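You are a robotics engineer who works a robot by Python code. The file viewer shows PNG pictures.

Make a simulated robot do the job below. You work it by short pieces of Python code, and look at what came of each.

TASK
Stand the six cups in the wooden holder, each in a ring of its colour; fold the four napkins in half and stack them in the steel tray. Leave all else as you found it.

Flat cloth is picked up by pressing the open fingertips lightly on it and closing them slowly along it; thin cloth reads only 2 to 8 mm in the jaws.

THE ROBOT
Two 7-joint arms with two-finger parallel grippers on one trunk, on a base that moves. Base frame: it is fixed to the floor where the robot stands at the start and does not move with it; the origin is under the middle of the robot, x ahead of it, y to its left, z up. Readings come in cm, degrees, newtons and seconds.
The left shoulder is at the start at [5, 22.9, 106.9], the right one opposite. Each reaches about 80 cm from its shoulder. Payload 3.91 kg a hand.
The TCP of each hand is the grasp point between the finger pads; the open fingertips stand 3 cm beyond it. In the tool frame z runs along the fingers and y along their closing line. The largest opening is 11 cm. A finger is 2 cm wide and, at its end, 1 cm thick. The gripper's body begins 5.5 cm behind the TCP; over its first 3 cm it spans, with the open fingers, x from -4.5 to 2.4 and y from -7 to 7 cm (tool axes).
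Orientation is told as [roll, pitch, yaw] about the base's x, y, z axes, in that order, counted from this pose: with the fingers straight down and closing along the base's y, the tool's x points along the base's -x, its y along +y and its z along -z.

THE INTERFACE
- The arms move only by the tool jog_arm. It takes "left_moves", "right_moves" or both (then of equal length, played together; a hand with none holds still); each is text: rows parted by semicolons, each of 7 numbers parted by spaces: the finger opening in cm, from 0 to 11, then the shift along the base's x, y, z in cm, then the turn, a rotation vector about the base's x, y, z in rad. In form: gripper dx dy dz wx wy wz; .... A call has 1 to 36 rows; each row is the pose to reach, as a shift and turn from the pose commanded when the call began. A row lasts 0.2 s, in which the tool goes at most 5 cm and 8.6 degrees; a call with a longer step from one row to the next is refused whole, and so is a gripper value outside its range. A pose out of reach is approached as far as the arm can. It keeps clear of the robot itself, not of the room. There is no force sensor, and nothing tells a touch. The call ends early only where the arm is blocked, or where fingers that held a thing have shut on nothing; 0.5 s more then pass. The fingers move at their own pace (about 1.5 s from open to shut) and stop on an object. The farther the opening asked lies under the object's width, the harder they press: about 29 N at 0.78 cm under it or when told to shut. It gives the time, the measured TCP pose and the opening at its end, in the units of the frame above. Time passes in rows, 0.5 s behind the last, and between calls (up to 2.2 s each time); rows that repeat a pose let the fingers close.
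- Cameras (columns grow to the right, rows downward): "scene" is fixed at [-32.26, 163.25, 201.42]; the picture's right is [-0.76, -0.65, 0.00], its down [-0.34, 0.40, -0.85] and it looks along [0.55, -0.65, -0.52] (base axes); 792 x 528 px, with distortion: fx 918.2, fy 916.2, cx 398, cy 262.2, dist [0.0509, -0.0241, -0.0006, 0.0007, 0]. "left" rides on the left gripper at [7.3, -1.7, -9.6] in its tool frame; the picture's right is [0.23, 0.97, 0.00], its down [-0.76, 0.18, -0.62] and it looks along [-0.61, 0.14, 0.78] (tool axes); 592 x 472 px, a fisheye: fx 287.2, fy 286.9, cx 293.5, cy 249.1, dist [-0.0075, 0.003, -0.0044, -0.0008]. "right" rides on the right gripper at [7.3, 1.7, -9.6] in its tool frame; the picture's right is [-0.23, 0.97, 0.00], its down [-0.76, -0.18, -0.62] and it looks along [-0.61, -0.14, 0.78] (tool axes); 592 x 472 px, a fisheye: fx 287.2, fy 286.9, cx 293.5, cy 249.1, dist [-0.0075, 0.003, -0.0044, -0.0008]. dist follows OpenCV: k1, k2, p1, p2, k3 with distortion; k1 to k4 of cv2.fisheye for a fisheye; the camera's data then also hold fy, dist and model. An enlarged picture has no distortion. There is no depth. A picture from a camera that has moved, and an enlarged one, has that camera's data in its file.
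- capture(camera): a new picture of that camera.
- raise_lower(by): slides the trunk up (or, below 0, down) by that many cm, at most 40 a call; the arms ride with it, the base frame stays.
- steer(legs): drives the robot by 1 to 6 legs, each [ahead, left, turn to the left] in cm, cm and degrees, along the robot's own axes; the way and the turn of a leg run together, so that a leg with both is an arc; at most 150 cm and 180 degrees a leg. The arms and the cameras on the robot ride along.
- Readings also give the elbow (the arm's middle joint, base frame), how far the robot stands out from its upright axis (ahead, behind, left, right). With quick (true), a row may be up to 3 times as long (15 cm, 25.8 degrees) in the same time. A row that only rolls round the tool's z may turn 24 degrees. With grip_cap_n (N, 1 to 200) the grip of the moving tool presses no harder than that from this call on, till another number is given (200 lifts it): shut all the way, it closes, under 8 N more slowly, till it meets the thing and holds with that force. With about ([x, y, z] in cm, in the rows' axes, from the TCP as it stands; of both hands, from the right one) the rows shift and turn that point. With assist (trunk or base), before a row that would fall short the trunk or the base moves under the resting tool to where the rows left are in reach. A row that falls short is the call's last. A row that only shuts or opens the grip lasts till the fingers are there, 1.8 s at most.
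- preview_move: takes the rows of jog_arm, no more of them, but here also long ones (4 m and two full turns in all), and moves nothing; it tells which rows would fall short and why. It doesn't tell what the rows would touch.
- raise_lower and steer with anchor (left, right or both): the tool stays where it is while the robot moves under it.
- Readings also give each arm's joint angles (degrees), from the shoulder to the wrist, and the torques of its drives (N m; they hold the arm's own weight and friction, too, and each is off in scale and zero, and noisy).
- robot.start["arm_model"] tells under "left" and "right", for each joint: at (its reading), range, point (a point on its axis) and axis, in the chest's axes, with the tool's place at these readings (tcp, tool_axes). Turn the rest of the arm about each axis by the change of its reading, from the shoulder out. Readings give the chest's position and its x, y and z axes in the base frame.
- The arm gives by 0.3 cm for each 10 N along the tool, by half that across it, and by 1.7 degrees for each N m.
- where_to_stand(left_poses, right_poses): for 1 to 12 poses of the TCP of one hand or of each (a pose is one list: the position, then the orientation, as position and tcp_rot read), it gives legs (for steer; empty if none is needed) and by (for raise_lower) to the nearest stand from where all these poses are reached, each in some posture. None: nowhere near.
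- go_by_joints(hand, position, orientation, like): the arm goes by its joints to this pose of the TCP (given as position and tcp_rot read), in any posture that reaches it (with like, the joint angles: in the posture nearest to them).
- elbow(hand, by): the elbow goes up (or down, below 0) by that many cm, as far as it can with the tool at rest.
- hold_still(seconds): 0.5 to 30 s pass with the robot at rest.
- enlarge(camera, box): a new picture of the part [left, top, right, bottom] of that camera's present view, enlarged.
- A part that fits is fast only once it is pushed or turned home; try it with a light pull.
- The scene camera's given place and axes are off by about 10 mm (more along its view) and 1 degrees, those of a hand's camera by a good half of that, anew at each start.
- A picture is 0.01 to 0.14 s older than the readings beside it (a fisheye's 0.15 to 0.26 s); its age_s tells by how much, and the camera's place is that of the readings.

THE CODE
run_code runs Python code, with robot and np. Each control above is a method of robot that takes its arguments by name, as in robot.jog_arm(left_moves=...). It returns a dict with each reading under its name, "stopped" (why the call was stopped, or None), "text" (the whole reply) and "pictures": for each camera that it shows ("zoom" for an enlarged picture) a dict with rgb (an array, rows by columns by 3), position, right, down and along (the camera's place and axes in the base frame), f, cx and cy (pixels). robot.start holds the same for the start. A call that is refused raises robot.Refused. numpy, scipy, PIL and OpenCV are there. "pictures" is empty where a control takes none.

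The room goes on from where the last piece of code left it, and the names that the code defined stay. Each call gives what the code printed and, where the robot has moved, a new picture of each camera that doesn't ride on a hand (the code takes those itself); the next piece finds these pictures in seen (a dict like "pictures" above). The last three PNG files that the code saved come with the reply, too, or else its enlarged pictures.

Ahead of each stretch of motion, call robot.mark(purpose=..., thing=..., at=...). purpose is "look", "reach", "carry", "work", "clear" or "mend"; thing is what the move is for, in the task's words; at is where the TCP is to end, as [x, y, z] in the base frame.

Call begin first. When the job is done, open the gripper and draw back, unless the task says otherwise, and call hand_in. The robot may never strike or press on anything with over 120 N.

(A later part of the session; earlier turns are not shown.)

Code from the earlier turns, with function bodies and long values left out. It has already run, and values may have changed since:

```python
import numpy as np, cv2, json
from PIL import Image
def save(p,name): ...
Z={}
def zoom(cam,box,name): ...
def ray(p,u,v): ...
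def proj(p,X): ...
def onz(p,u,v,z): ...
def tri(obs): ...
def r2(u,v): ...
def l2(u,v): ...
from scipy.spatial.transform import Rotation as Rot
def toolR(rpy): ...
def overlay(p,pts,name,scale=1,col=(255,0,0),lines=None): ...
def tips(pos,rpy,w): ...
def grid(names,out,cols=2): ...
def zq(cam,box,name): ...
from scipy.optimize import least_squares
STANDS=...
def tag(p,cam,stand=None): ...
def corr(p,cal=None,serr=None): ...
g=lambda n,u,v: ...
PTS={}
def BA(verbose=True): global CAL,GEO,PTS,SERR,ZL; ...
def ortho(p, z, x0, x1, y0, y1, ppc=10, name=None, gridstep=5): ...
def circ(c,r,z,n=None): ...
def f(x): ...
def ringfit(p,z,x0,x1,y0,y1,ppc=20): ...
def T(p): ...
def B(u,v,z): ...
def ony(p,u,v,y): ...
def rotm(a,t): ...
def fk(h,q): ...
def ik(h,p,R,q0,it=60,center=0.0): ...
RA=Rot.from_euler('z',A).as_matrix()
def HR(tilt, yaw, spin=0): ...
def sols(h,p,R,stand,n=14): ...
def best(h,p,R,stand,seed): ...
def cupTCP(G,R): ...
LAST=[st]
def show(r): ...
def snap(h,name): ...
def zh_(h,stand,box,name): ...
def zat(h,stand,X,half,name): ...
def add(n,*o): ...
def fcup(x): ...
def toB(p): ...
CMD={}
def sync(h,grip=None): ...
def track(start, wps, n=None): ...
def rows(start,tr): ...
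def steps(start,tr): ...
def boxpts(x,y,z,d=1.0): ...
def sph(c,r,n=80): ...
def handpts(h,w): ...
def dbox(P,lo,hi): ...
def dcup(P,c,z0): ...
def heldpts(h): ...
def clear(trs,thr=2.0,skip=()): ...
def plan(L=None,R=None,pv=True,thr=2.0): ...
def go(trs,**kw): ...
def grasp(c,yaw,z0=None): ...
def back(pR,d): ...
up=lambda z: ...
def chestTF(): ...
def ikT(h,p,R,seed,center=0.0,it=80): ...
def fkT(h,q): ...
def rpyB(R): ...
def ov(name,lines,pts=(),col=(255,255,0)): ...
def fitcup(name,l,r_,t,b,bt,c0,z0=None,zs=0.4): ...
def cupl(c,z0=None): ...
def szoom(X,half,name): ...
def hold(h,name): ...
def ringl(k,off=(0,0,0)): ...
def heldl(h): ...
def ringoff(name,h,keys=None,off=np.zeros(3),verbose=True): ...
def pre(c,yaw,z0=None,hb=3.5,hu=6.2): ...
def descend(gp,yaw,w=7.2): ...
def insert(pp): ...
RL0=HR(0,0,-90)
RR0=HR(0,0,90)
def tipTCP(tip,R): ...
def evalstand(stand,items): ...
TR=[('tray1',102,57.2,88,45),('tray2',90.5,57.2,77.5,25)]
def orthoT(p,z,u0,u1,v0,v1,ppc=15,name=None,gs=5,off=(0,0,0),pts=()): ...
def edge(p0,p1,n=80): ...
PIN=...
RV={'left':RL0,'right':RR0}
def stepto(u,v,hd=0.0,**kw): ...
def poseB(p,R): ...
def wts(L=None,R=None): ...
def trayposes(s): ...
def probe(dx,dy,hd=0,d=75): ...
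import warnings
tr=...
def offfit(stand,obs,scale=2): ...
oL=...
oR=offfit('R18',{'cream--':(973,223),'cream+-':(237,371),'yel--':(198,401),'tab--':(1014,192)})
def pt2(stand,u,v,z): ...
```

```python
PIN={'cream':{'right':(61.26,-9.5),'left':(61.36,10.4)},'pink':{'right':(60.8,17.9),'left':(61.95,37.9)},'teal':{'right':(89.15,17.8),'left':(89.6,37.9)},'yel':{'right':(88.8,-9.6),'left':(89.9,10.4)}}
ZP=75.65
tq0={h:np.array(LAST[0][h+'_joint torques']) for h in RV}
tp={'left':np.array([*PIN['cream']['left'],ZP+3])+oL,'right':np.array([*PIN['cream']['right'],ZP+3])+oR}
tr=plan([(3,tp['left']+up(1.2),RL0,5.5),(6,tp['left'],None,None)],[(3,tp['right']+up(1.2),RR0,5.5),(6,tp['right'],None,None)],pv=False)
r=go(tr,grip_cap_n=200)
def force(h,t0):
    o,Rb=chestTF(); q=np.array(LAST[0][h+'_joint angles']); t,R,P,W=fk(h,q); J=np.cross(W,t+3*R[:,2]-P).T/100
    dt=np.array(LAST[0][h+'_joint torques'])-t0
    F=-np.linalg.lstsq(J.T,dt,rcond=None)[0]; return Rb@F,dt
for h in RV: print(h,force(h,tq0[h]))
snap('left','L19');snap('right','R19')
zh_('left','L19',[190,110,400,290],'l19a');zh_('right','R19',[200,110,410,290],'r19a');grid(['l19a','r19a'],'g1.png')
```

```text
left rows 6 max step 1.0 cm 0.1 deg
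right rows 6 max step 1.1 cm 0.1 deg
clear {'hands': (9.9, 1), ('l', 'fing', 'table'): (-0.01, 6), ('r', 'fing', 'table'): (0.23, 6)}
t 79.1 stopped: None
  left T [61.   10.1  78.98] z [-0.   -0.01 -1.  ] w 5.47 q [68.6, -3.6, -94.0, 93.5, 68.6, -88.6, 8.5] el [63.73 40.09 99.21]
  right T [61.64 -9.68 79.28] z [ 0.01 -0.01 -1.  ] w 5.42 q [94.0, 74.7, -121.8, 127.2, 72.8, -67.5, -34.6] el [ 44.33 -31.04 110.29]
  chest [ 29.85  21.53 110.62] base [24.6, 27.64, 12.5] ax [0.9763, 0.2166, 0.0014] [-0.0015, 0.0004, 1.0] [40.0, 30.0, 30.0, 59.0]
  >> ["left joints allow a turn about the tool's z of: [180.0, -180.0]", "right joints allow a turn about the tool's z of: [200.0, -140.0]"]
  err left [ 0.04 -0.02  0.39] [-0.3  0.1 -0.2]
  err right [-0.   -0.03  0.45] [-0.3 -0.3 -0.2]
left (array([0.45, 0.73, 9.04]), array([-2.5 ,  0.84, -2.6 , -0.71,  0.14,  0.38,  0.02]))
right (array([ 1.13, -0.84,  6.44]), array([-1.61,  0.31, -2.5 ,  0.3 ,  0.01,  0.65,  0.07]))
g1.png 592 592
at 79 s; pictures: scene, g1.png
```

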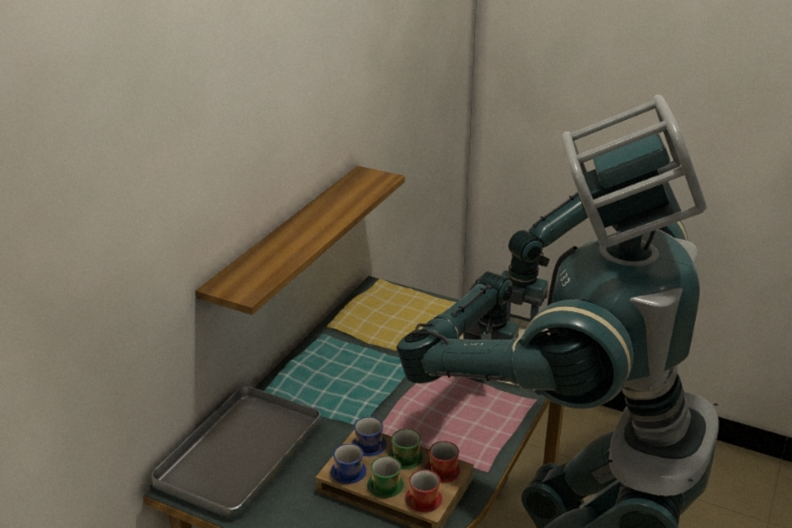

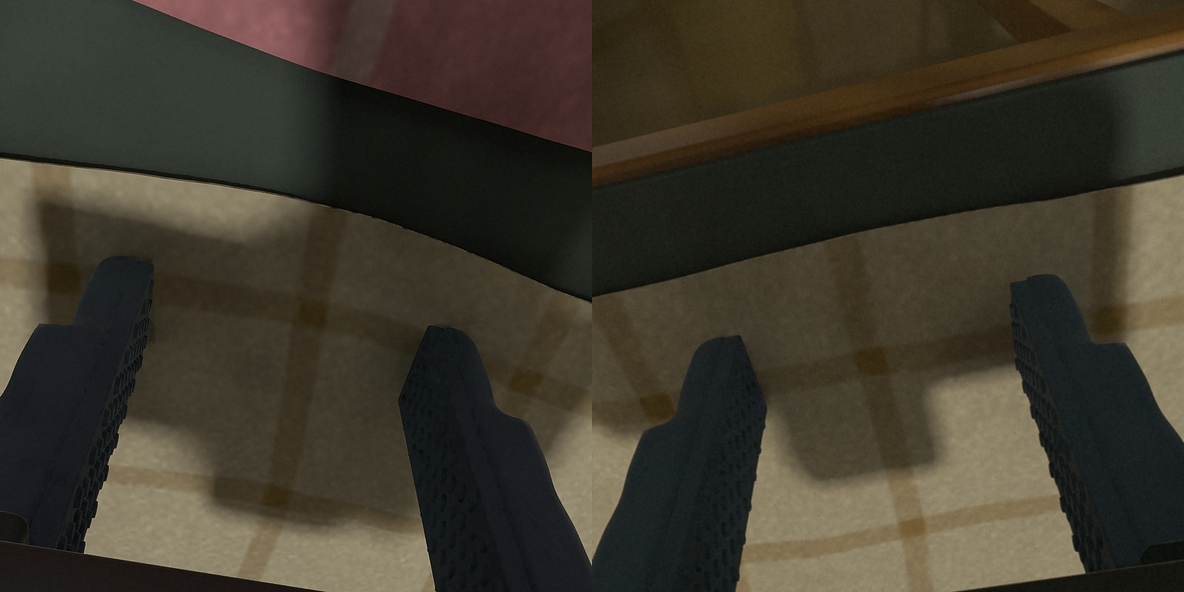

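```python
WCLOSED=0.5
robot.mark(purpose='work',thing='cream napkin',at=toB(tp['left']).round(1).tolist())
cl=[(8,None,None,1.5),(9,None,None,0)]
tr=plan(cl,cl,pv=False)
r=go(tr)
for h in RV: print(h,force(h,tq0[h]))
snap('left','L20');snap('right','R20')
zh_('left','L20',[130,60,460,310],'l20a');zh_('right','R20',[140,60,470,310],'r20a');grid(['l20a','r20a'],'g1.png')
```

```text
left rows 9 max step 0.0 cm 0.0 deg
right rows 9 max step 0.0 cm 0.0 deg
clear {('l', 'fing', 'table'): (-0.01, 9), ('r', 'fing', 'table'): (0.23, 1), 'hands': (10.1, 9)}
t 80.6 stopped: stopped in row 2 (right hand): the held thing left the tool; the commanded pose is now the measured one
  left T [60.97 10.04 78.98] z [-0.   -0.01 -1.  ] w 4.36 q [68.7, -3.6, -93.9, 93.7, 68.7, -88.7, 8.6] el [63.85 40.06 99.19]
  right T [61.75 -9.63 79.28] z [ 0.01 -0.   -1.  ] w 4.36 q [94.1, 74.8, -121.5, 127.3, 72.9, -67.5, -34.7] el [ 44.23 -31.04 110.19]
  chest [ 29.93  21.48 110.55] base [24.61, 27.64, 12.5] ax [0.9762, 0.2167, 0.0003] [-0.0004, 0.0001, 1.0] [40.0, 30.0, 30.0, 59.0]
  >> ["left joints allow a turn about the tool's z of: [180.0, -180.0]", "right joints allow a turn about the tool's z of: [200.0, -140.0]", 'stopped in row 2 (right hand): the held thing left the tool; the commanded pose is now the measured one']
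  err left [ 0.01 -0.07  0.39] [-0.3  0.1 -0.3]
  err right [0.1  0.03 0.45] [-0.1 -0.4 -0.2]
left (array([ 1.94, -2.76, -0.59]), array([-0.48,  0.56, -0.77,  1.  ,  0.12, -0.19,  0.12]))
right (array([ 1.62,  0.21, -0.96]), array([-0.48,  0.5 , -0.16,  0.55, -0.01,  0.  ,  0.03]))
g1.png 592 592
at 81 s; pictures: scene, g1.png
```

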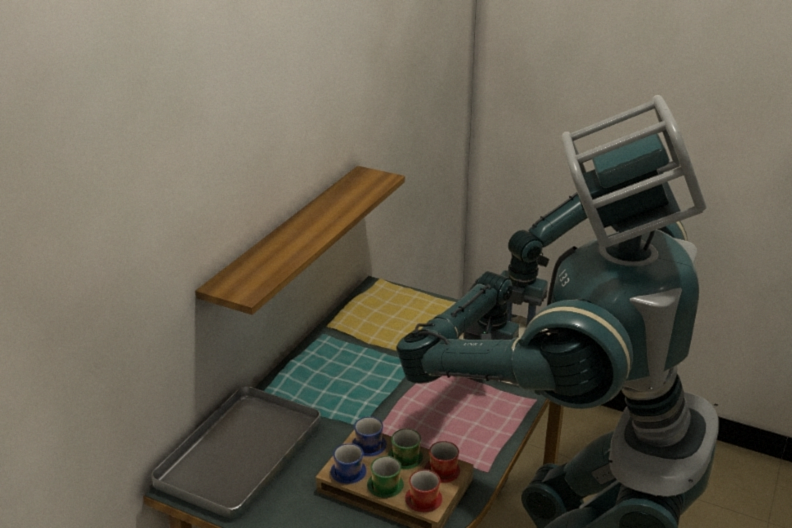

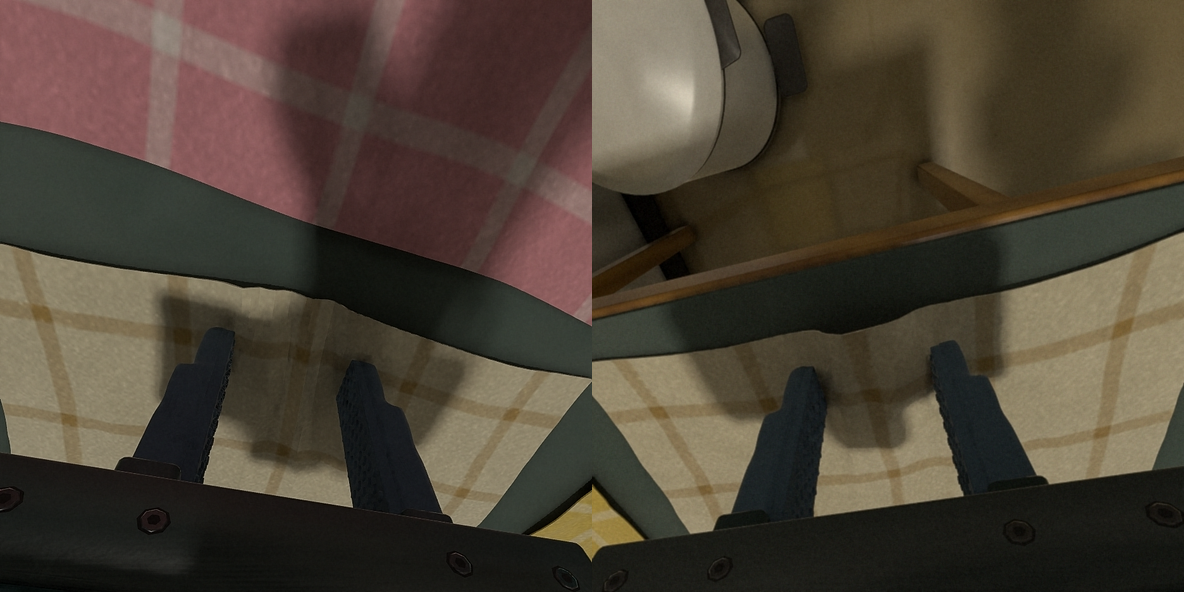

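```python
sync('left',4.36);sync('right',4.36)
def pinch_rows(h,dz,w0):
    p=CMD[h][0]+up(dz); return [(1,p,None,w0),(2,None,None,w0),(6,None,None,1.4),(7,None,None,0)]
tr=plan(pinch_rows('left',-0.25,4.36),pinch_rows('right',-0.28,4.36),pv=False)
r=go(tr)
for h in RV: print(h,force(h,tq0[h]))
snap('left','L21');snap('right','R21')
zh_('left','L21',[130,60,460,310],'l21a');zh_('right','R21',[140,60,470,310],'r21a');grid(['l21a','r21a'],'g1.png')
```

```text
left rows 7 max step 0.2 cm 0.0 deg
right rows 7 max step 0.3 cm 0.0 deg
clear {('l', 'fing', 'table'): (0.12, 3), ('r', 'fing', 'table'): (0.38, 3), 'hands': (10.1, 7)}
t 87.8 stopped: None
  left T [60.92 10.04 78.97] z [-0.   -0.01 -1.  ] w 0.92 q [68.6, -3.7, -94.0, 93.6, 68.6, -88.7, 8.4] el [63.73 40.   99.2 ]
  right T [61.77 -9.58 79.27] z [ 0.01 -0.   -1.  ] w 0.34 q [93.8, 74.5, -121.4, 127.2, 72.7, -67.5, -34.3] el [ 44.34 -31.05 110.19]
  chest [ 29.88  21.51 110.58] base [24.6, 27.64, 12.5] ax [0.9762, 0.2167, 0.0008] [-0.0009, 0.0004, 1.0] [40.0, 30.0, 30.0, 59.0]
  >> ["left joints allow a turn about the tool's z of: [180.0, -180.0]", "right joints allow a turn about the tool's z of: [200.0, -140.0]"]
  err left [-0.05  0.    0.24] [ 0.  -0.  -0.1]
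  err right [0.02 0.05 0.27] [-0.1 -0.1 -0.2]
left (array([ 1.  , -0.86,  4.57]), array([-1.43,  0.59, -1.8 , -0.12,  0.2 , -0.01,  0.07]))
right (array([2.39, 1.54, 0.69]), array([-0.99,  1.09, -1.2 ,  0.33, -0.19, -0.05,  0.  ]))
g1.png 592 592
at 88 s; pictures: scene, g1.png
```

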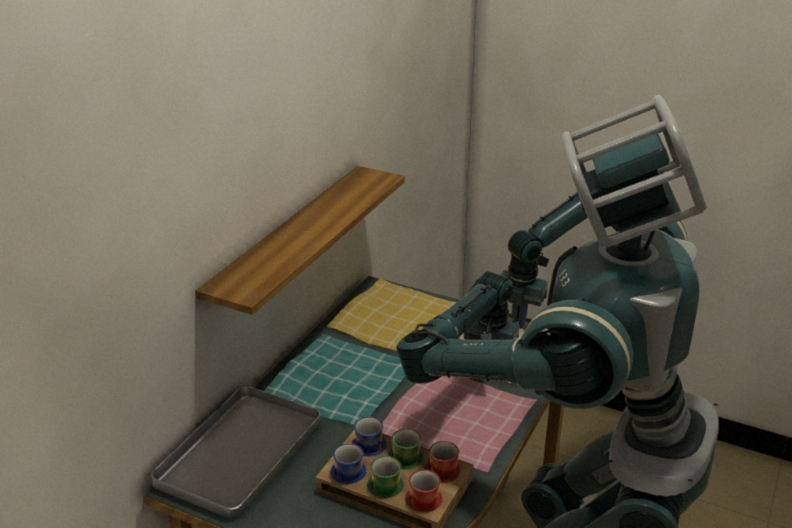

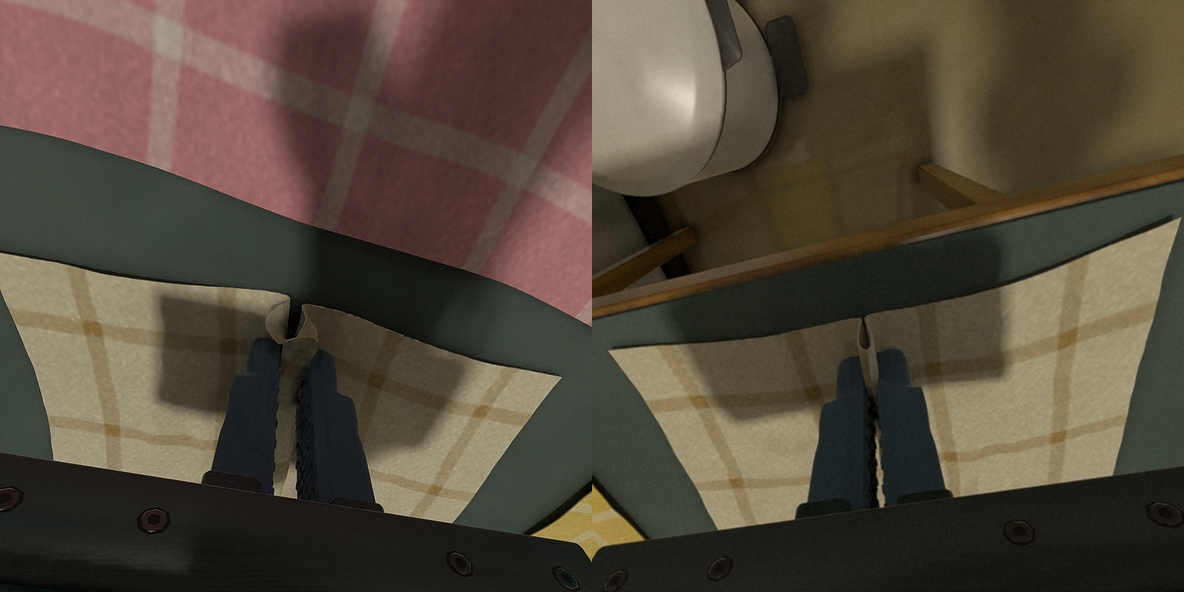

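```python
zh_('left','L21',[260,175,340,255],'l21b');zh_('right','R21',[260,175,340,255],'r21b');grid(['l21b','r21b'],'g0.png')
def RT(h,t): return HR(t,0,-90 if h=='left' else 90)
def both(f): return plan(f('left'),f('right'),pv=True)
tip0={h:CMD[h][0]+3*CMD[h][1][:,2] for h in RV}
def f(h):
    t=tip0[h]; s=1 if h=='left' else -1
    return [(10,tipTCP(t+[0.5,0,13],RT(h,0)),RT(h,0),0),(20,tipTCP([79+t[0]-61.3,t[1]+12,t[2]+17],RT(h,15)),RT(h,15),0)]
tr=both(f)
```

```text
g0.png 592 592
left rows 20 max step 3.0 cm 2.2 deg
right rows 20 max step 3.0 cm 2.2 deg
clear {('l', 'fing', 'table'): (0.43, 1), ('r', 'fing', 'table'): (0.7, 1), 'hands': (10.0, 11)}
preview: every row is in reach
at 88 s; pictures: scene, g0.png
```

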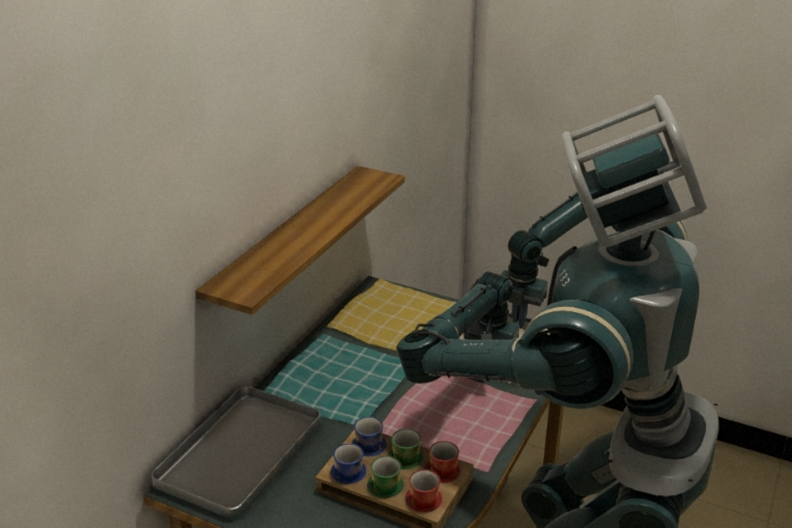

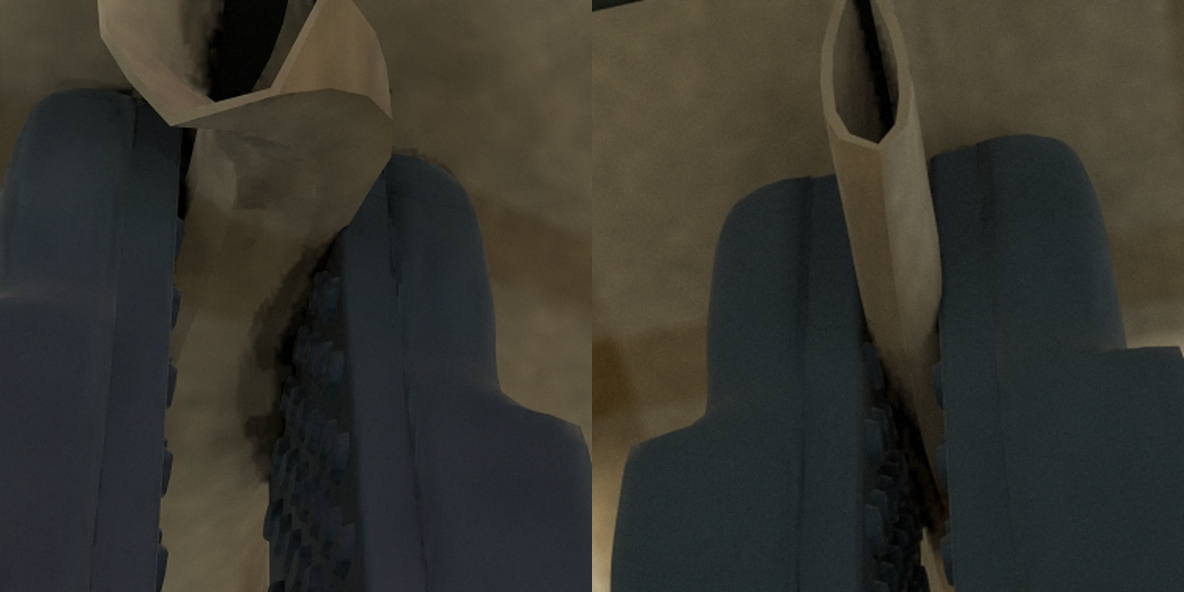

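```python
robot.mark(purpose='work',thing='cream napkin',at=toB(tr['left'][-1][0]).round(1).tolist())
r=go(tr)
def tipnow(h):
    r=LAST[0]; return T(r[h+'_position'])+3*(RA.T@toolR(r[h+'_tcp_rot']))[:,2]
def look(n,half=34,dz=-4):
    snap('left','L%d'%n);snap('right','R%d'%n)
    zh_('left','L%d'%n,[130,20,460,310],'la');zh_('right','R%d'%n,[140,20,470,310],'ra');grid(['la','ra'],'g1.png')
    m=(tipnow('left')+tipnow('right'))/2+up(dz); szoom(toB(m),half*2,'sa'); save(Z['sa'],'g2.png')
look(22)
```

```text
t 92.2 stopped: None
  left T [77.92 22.04 95.64] z [ 0.26 -0.   -0.97] w 0.92 q [88.3, 16.5, -81.8, 95.4, 74.4, -94.7, -12.5] el [ 65.55  50.87 110.  ]
  right T [78.77  2.37 95.88] z [ 0.26  0.   -0.97] w 0.2 q [107.1, 45.2, -104.8, 107.0, 87.6, -76.6, -28.5] el [ 56.82 -22.37 116.9 ]
  chest [ 29.95  21.46 110.56] base [24.6, 27.64, 12.5] ax [0.9762, 0.2167, 0.0] [0.0, 0.0, 1.0] [53.0, 30.0, 36.0, 50.0]
  >> ["left joints allow a turn about the tool's z of: [160.0, -190.0]", "right joints allow a turn about the tool's z of: [200.0, -140.0]"]
  err left [0.03 0.02 0.01] [ 0.  -0.  -0.2]
  err right [ 0.08 -0.   -0.02] [ 0.2 -0.  -0.2]
g1.png 592 592
at 93 s; pictures: scene, g1.png, g2.png
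```

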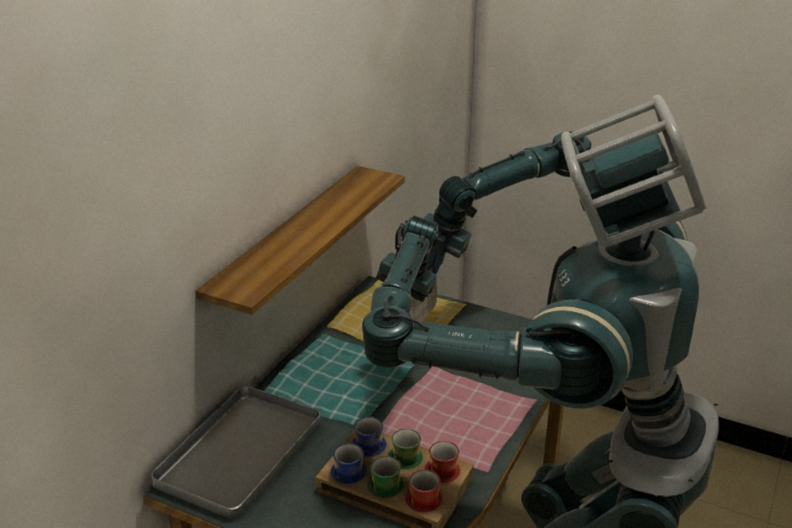

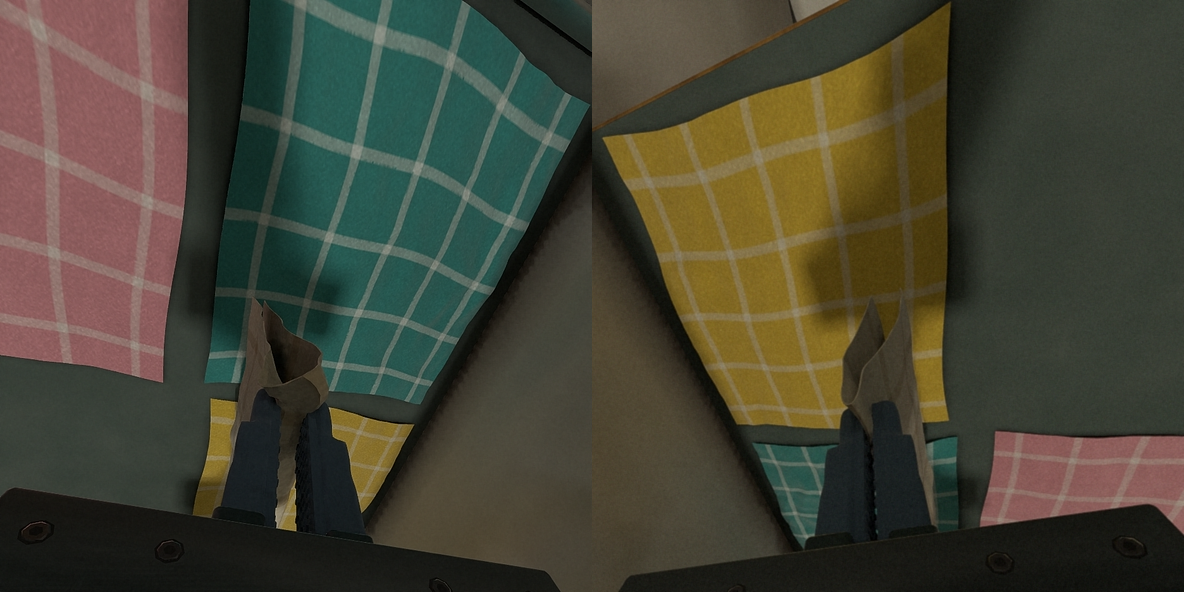

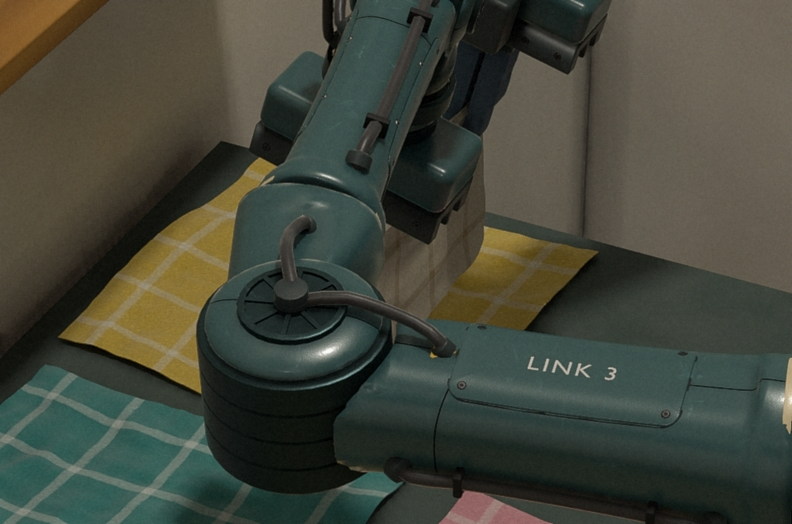

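```python
robot.mark(purpose='carry',thing='cream napkin',at=toB([89.5,67,80]).round(1).tolist())
r=stepto(29.8,45.0)
for h in RV: CMD[h]=(CMD[h][0],CMD[h][1],0)
VC=57.2
OFFT={'left':np.array([-0.3,-0.3,0.0]),'right':np.array([0.4,-0.1,0.35])}
HS=9.85
def trayP(h,u,z,t):
    s=1 if h=='left' else -1
    return tipTCP(np.array([u,VC+s*HS,z])+OFFT[h],RT(h,t)),RT(h,t)
def f(h):
    p,R=trayP(h,88,91.5,35); p[1]-=2.5
    return [(9,p,R,0),(17,*trayP(h,101.5,88.5,48),0)]
tr=plan(f('left'),f('right'),thr=4)
```

```text
leg [-0.4, 23.5, 0.0]
t 95.4 stopped: None
  left T [77.75 44.45 95.61] z [ 0.26  0.   -0.97] w 0.92 q [88.3, 16.5, -81.9, 95.4, 74.4, -94.8, -12.4] el [ 65.39  73.29 109.9 ]
  right T [78.61 24.75 95.84] z [ 0.26  0.   -0.97] w 0.2 q [107.1, 45.2, -104.8, 107.2, 87.6, -76.6, -28.3] el [ 56.79   0.04 116.91]
  chest [ 29.84  43.81 110.57] base [19.31, 49.25, 12.6] ax [0.976, 0.2177, 0.0] [0.0001, -0.0004, 1.0] [53.0, 30.0, 36.0, 50.0]
left rows 17 max step 3.3 cm 3.0 deg
right rows 17 max step 3.4 cm 3.0 deg
clear {'hands': (9.8, 11), ('r', 'body', 'shelf'): (1.18, 14), ('r', 'fing', 'wall'): (3.26, 17), ('l', 'fing', 'wall'): (3.96, 17)}
preview: every row is in reach
at 95 s; pictures: scene
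```

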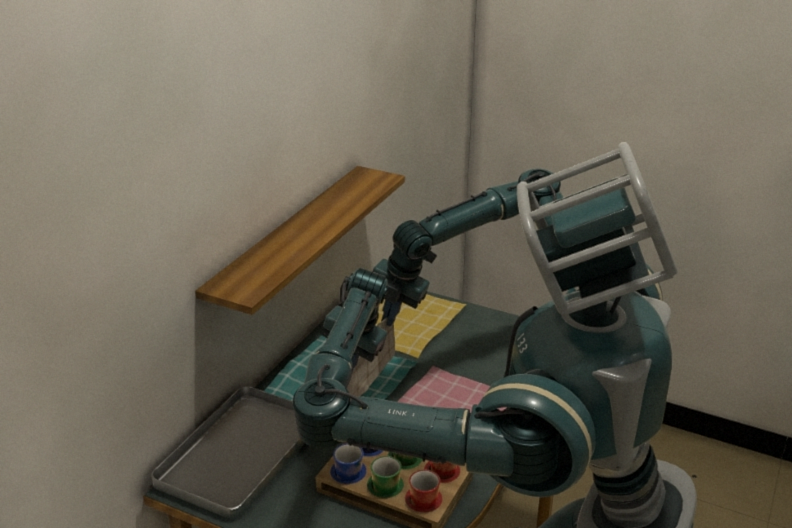

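```python
def f(h):
    p,R=trayP(h,86,90.8,40); p[1]-=3.5
    return [(8,p,R,0),(13,*trayP(h,95,88.6,52),0),(18,*trayP(h,101.7,87.8,55),0)]
tr=plan(f('left'),f('right'),thr=5)
```

```text
left rows 18 max step 3.4 cm 4.1 deg
right rows 18 max step 3.4 cm 4.1 deg
clear {'hands': (9.8, 8), ('r', 'body', 'shelf'): (3.61, 16), ('r', 'fing', 'wall'): (3.18, 18), ('l', 'fing', 'wall'): (3.88, 18)}
preview: every row is in reach
at 95 s; pictures: scene
```

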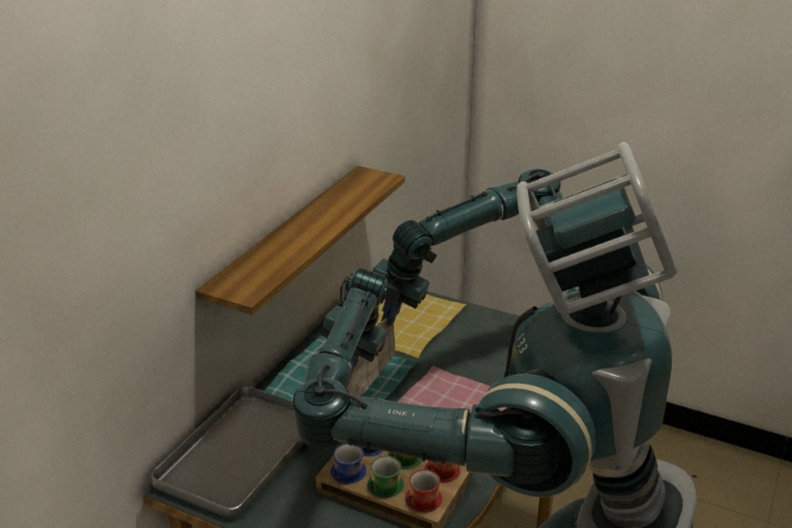

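```python
r=go(tr)
look(23)
zh_('left','L23',[40,0,420,330],'la');zh_('right','R23',[180,0,560,330],'ra');grid(['la','ra'],'g1.png')
```

```text
t 99.4 stopped: None
  left T [98.95 66.76 89.56] z [ 0.82 -0.   -0.57] w 0.9 q [76.1, 39.7, -86.6, 79.9, 32.6, -46.6, -26.4] el [ 59.57  84.81 104.49]
  right T [99.7  47.29 89.88] z [ 0.82  0.   -0.57] w 0.2 q [88.9, -5.3, -111.5, 50.3, 45.0, -50.4, -6.6] el [ 65.35  25.35 109.09]
  chest [ 29.82  43.87 110.48] base [19.31, 49.28, 12.6] ax [0.976, 0.2178, 0.0] [0.0, 0.0, 1.0] [73.0, 30.0, 48.0, 30.0]
  >> ["left joints allow a turn about the tool's z of: [190.0, -280.0]", "right joints allow a turn about the tool's z of: [220.0, -180.0]"]
  err left [0.   0.01 0.04] [-0.1 -0.2  0. ]
  err right [0.06 0.04 0.01] [ 0.1 -0.   0. ]
g1.png 592 592
g1.png 592 592
at 100 s; pictures: scene, g2.png, g1.png
```

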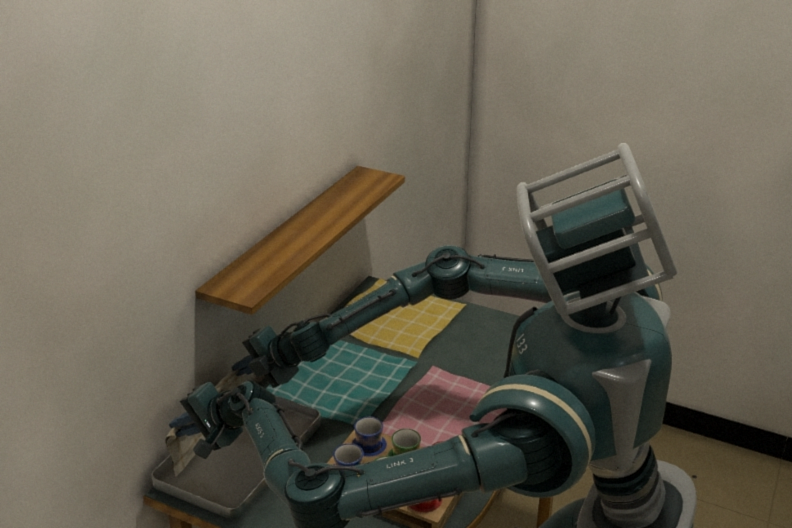

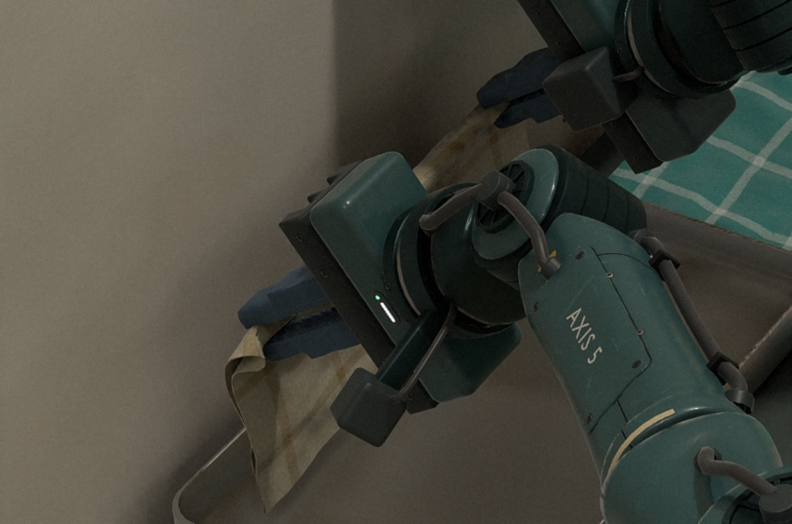

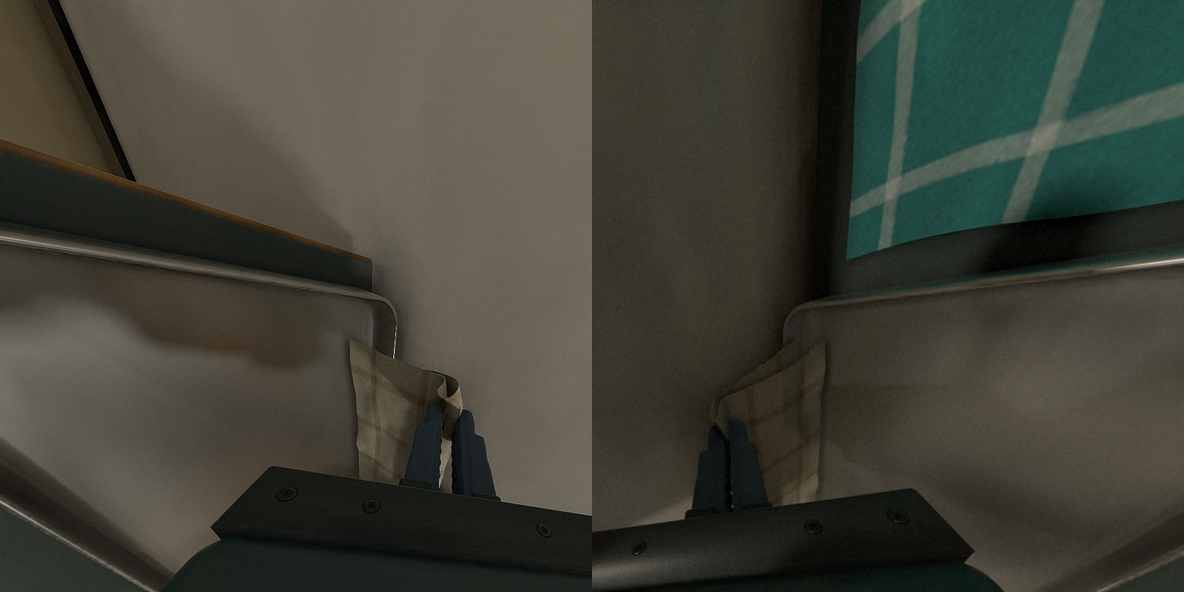

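```python
X,e=tri([(corr(Z['sa']),268,511),(corr(Z['la']),349,338)]); print('left corner',T(X),e)
for z in(76.5,77,77.5):
    print(z,'R near',T(onz(corr(Z['ra']),234,340,z))-OFFT['right'],'R far',T(onz(corr(Z['ra']),204,340,z))-OFFT['right'],'L',T(onz(corr(Z['la']),349,338,z))-OFFT['left'])
def trayl(off=(0,0,0),z=78.5):
    P=[]
    for (cu,cv),a0 in(((103.3,70.7),0),((87.4,70.7),90),((87.4,43.7),180),((103.3,43.7),270)):
        for a in np.radians(np.linspace(a0,a0+90,10)): P.append([cu+2*np.cos(a),cv+2*np.sin(a),z])
    P=np.array(P+[P[0]]); P=np.vstack([np.linspace(a,b,max(2,int(np.linalg.norm(b-a)/0.2))) for a,b in zip(P,P[1:])])
    return [(P+off)@RA.T]
grid([ov('la',trayl(OFFT['left'])),ov('ra',trayl(OFFT['right']))],'g1.png')
```

```text
left corner [101.94  68.52  76.63] [0.11, 0.11]
76.5 R near [102.9   44.7   76.15] R far [105.96  44.7   76.15] L [102.19  68.78  76.5 ]
77 R near [102.55  44.56  76.65] R far [105.53  44.56  76.65] L [101.84  68.95  77.  ]
77.5 R near [102.21  44.43  77.15] R far [105.11  44.42  77.15] L [101.5   69.11  77.5 ]
g1.png 592 592
at 100 s; pictures: g1.png
```

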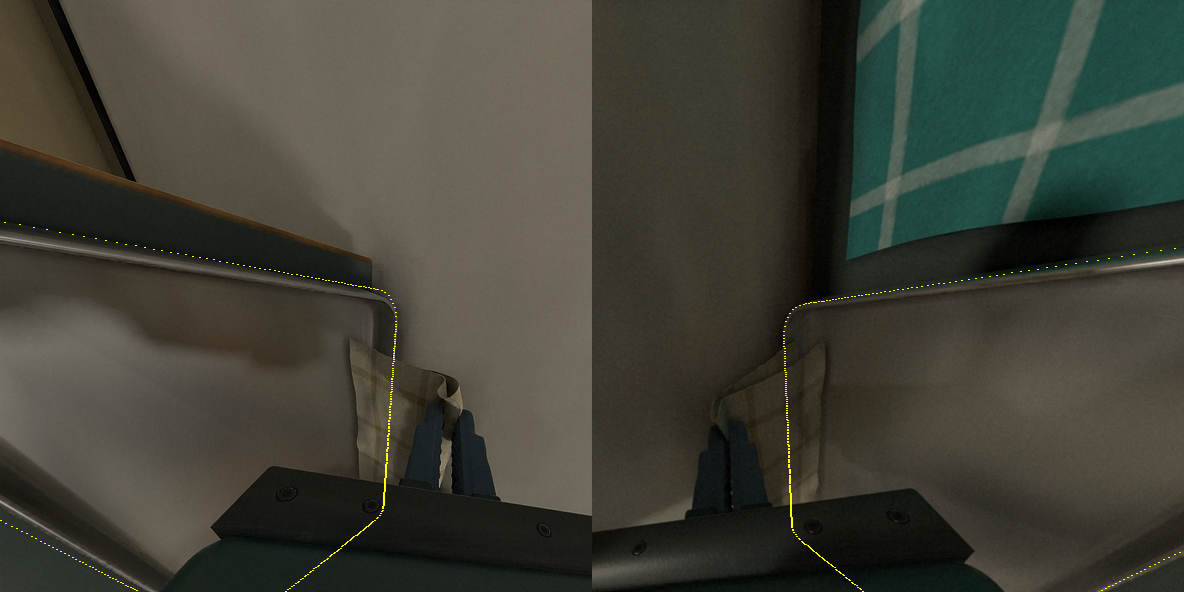

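```python
def layrows(h,zb=0.0,du=0.0):
    return [(3,*trayP(h,100.3+du,86.3+zb,53),0),(8,*trayP(h,96.2+du,82.6+zb,43),0),(15,*trayP(h,90.9+du,77.7+zb,30),0)]
tr=plan(layrows('left'),layrows('right'),thr=3)
robot.mark(purpose='carry',thing='cream napkin',at=toB(tr['left'][-1][0]).round(1).tolist())
r=go(tr)
def look(n,half=55):
    snap('left','L%d'%n);snap('right','R%d'%n)
    zh_('left','L%d'%n,[150,60,510,330],'la');zh_('right','R%d'%n,[80,60,440,330],'ra');grid(['la','ra'],'g1.png')
    szoom(toB([95,57,78]),half*1.3,'sa'); save(Z['sa'],'g2.png')
look(24)
```

```text
left rows 15 max step 1.2 cm 2.5 deg
right rows 15 max step 1.2 cm 2.5 deg
clear {'hands': (9.8, 1), ('l', 'fing', 'table'): (1.47, 15), ('l', 'fing', 'trayN'): (1.87, 15), ('r', 'fing', 'table'): (1.82, 15), ('r', 'fing', 'trayN'): (2.65, 15)}
preview: every row is in reach
t 103.6 stopped: None
  left T [89.08 66.79 80.29] z [ 0.5  -0.   -0.87] w 0.92 q [73.6, 43.7, -91.2, 87.9, 53.4, -58.0, -34.2] el [ 58.01  86.5  103.79]
  right T [89.71 47.33 80.69] z [ 0.5   0.   -0.87] w 0.2 q [83.9, -0.9, -108.1, 61.7, 62.5, -60.2, -14.8] el [ 65.32  23.01 106.7 ]
  chest [ 29.81  43.83 110.58] base [19.31, 49.28, 12.6] ax [0.976, 0.2178, 0.0] [0.0, 0.0, 1.0] [62.0, 30.0, 49.0, 30.0]
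  >> ["left joints allow a turn about the tool's z of: [160.0, -280.0]", "right joints allow a turn about the tool's z of: [230.0, -160.0]"]
  err left [-0.02  0.04 -0.01] [ 0.   0.2 -0.1]
  err right [-0.09  0.08  0.04] [-0.1  0.1  0.2]
g1.png 592 592
at 104 s; pictures: scene, g1.png, g2.png
```

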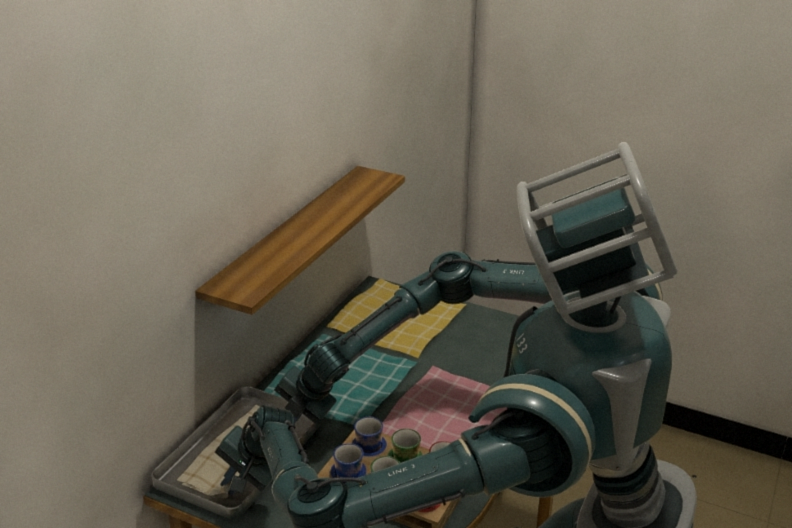

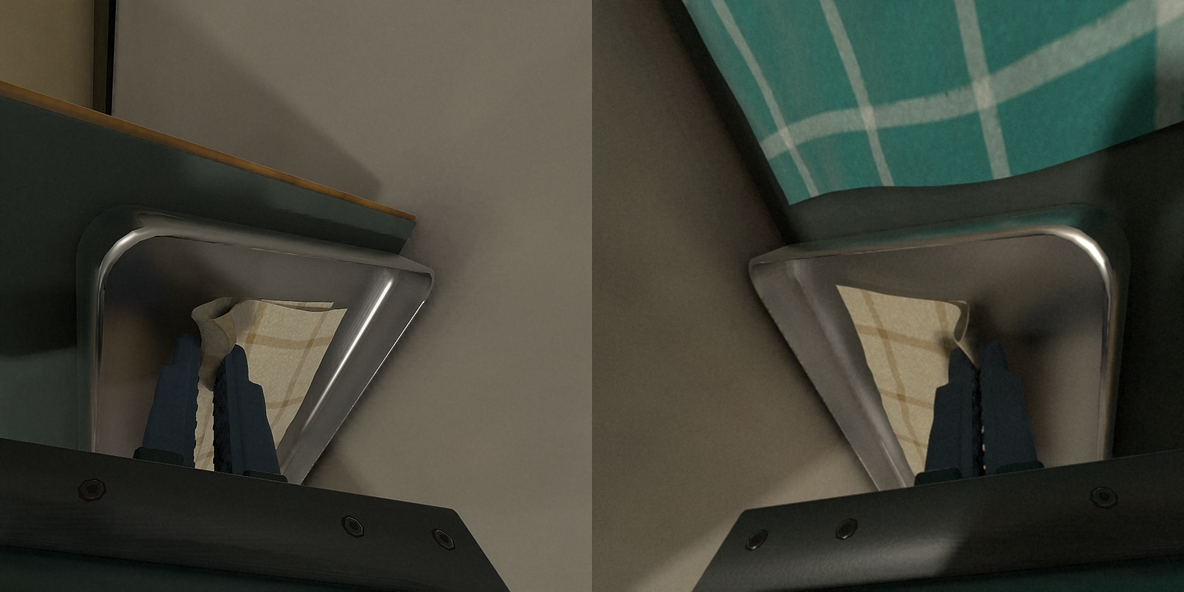

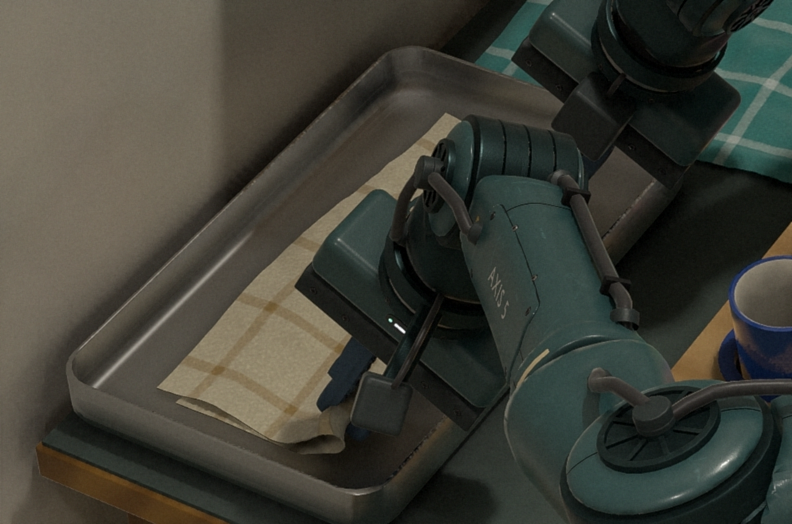

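```python
def release(h,w=3.0):
    p,R,_=CMD[h]; return [(1,None,None,w),(5,p-4.5*R[:,2],None,w)]
def f(h):
    p,R,_=CMD[h]; return release(h)+[(10,p+[-8,-4,11],RT(h,15),4.0)]
tr=plan(f('left'),f('right'),thr=3,pv=False)
robot.mark(purpose='clear',thing='cream napkin',at=toB(tr['left'][-1][0]).round(1).tolist())
r=go(tr)
look(25)
```

```text
left rows 10 max step 2.7 cm 4.4 deg
right rows 10 max step 2.7 cm 4.4 deg
clear {('l', 'fing', 'table'): (0.85, 1), ('l', 'fing', 'trayN'): (0.62, 2), ('r', 'fing', 'table'): (1.2, 1), ('r', 'fing', 'trayN'): (1.39, 2), 'hands': (9.8, 10)}
t 106.5 stopped: None
  left T [81.11 62.84 91.31] z [ 0.26  0.   -0.97] w 4.01 q [86.1, 45.1, -86.6, 102.4, 74.6, -83.4, -31.8] el [ 58.44  87.01 109.12]
  right T [81.73 43.32 91.71] z [ 0.26 -0.   -0.97] w 4.0 q [97.1, 12.3, -100.4, 84.8, 83.2, -77.3, -16.7] el [ 65.12  15.98 113.99]
  chest [ 29.8   43.85 110.54] base [19.31, 49.28, 12.6] ax [0.976, 0.2178, 0.0] [0.0, 0.0001, 1.0] [56.0, 30.0, 50.0, 34.0]
  >> ["left joints allow a turn about the tool's z of: [140.0, -210.0]", "right joints allow a turn about the tool's z of: [190.0, -150.0]"]
  err left [0.01 0.09 0.01] [ 0.2  0.  -0. ]
  err right [-0.07  0.07  0.06] [-0.1 -0.1  0. ]
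g1.png 592 592
at 107 s; pictures: scene, g1.png, g2.png
```

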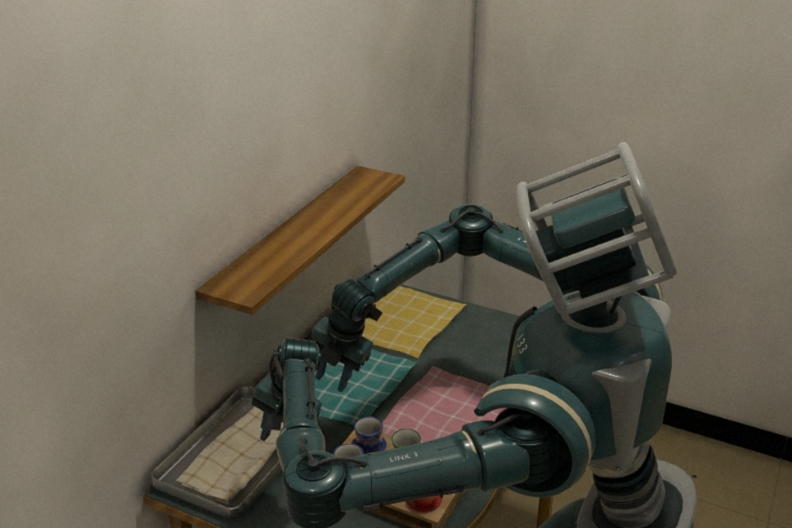

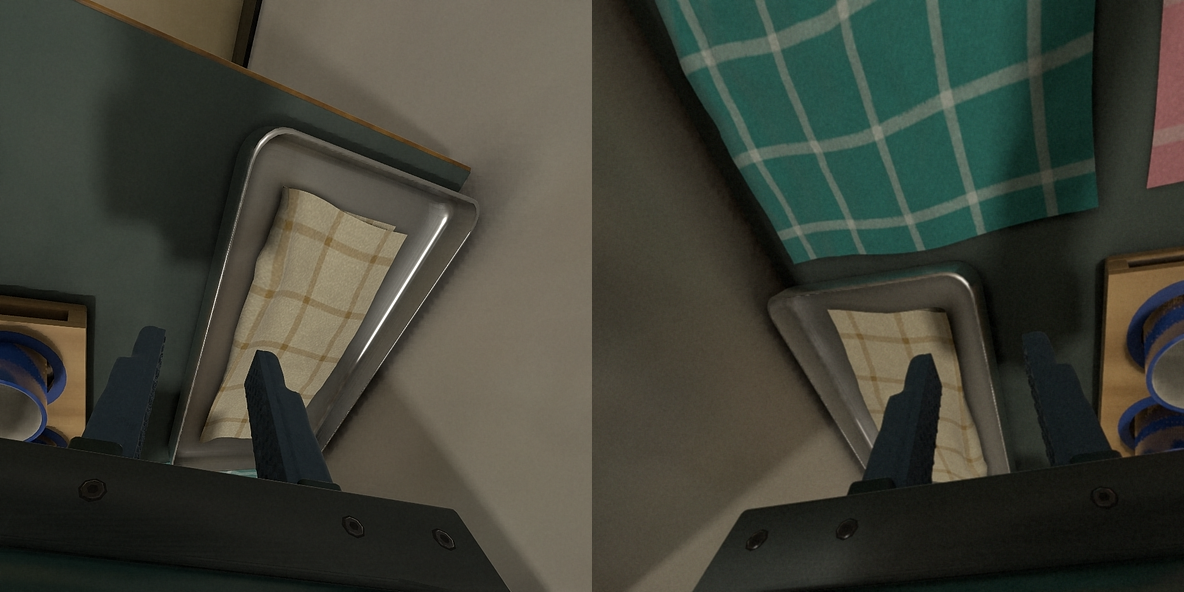

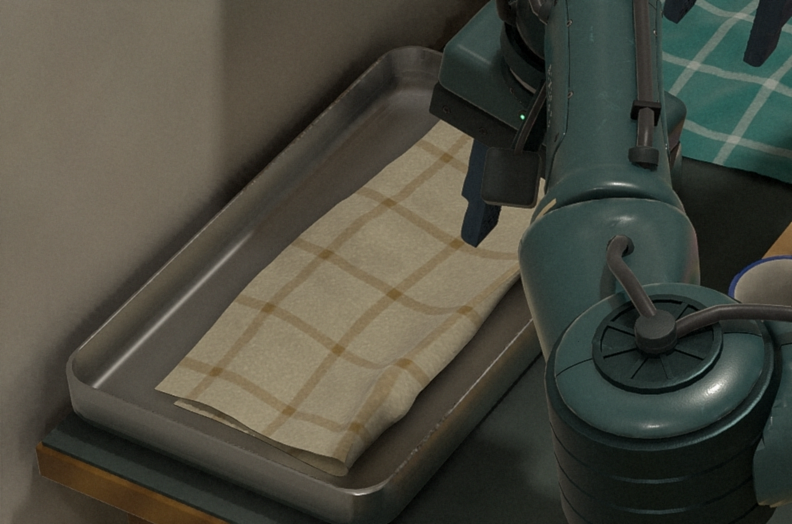

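```python
orthoT(Z['sa'],76.3,82,108,39,76,22,'o1');orthoT(Z['la'],76.3,82,108,39,76,22,'o2',off=OFFT['left'])
OFFN={'left':np.array([-0.35,-0.3,-0.05]),'right':np.array([0.38,-0.15,0.2])}
def prepin(n,h,z=79.0): return np.array([*PIN[n][h],z+3])+OFFN[h]
def f(h):
    p=prepin('pink',h); return [(9,p+[3.5,2.5,8.5],RV[h],4.6),(15,p,None,4.6)]
tr=plan(f('left'),f('right'),thr=4)
```

```text
left rows 15 max step 4.3 cm 2.5 deg
right rows 15 max step 4.5 cm 2.5 deg
clear {'hands': (9.9, 2), ('l', 'fing', 'b1'): (3.92, 4), ('l', 'fing', 'b2'): (3.94, 5), ('l', 'fing', 'g2'): (3.91, 7), ('l', 'fing', 'table'): (3.35, 15), ('r', 'fing', 'table'): (3.6, 15)}
preview: every row is in reach
at 107 s; pictures: scene, o1.png, o2.png
```

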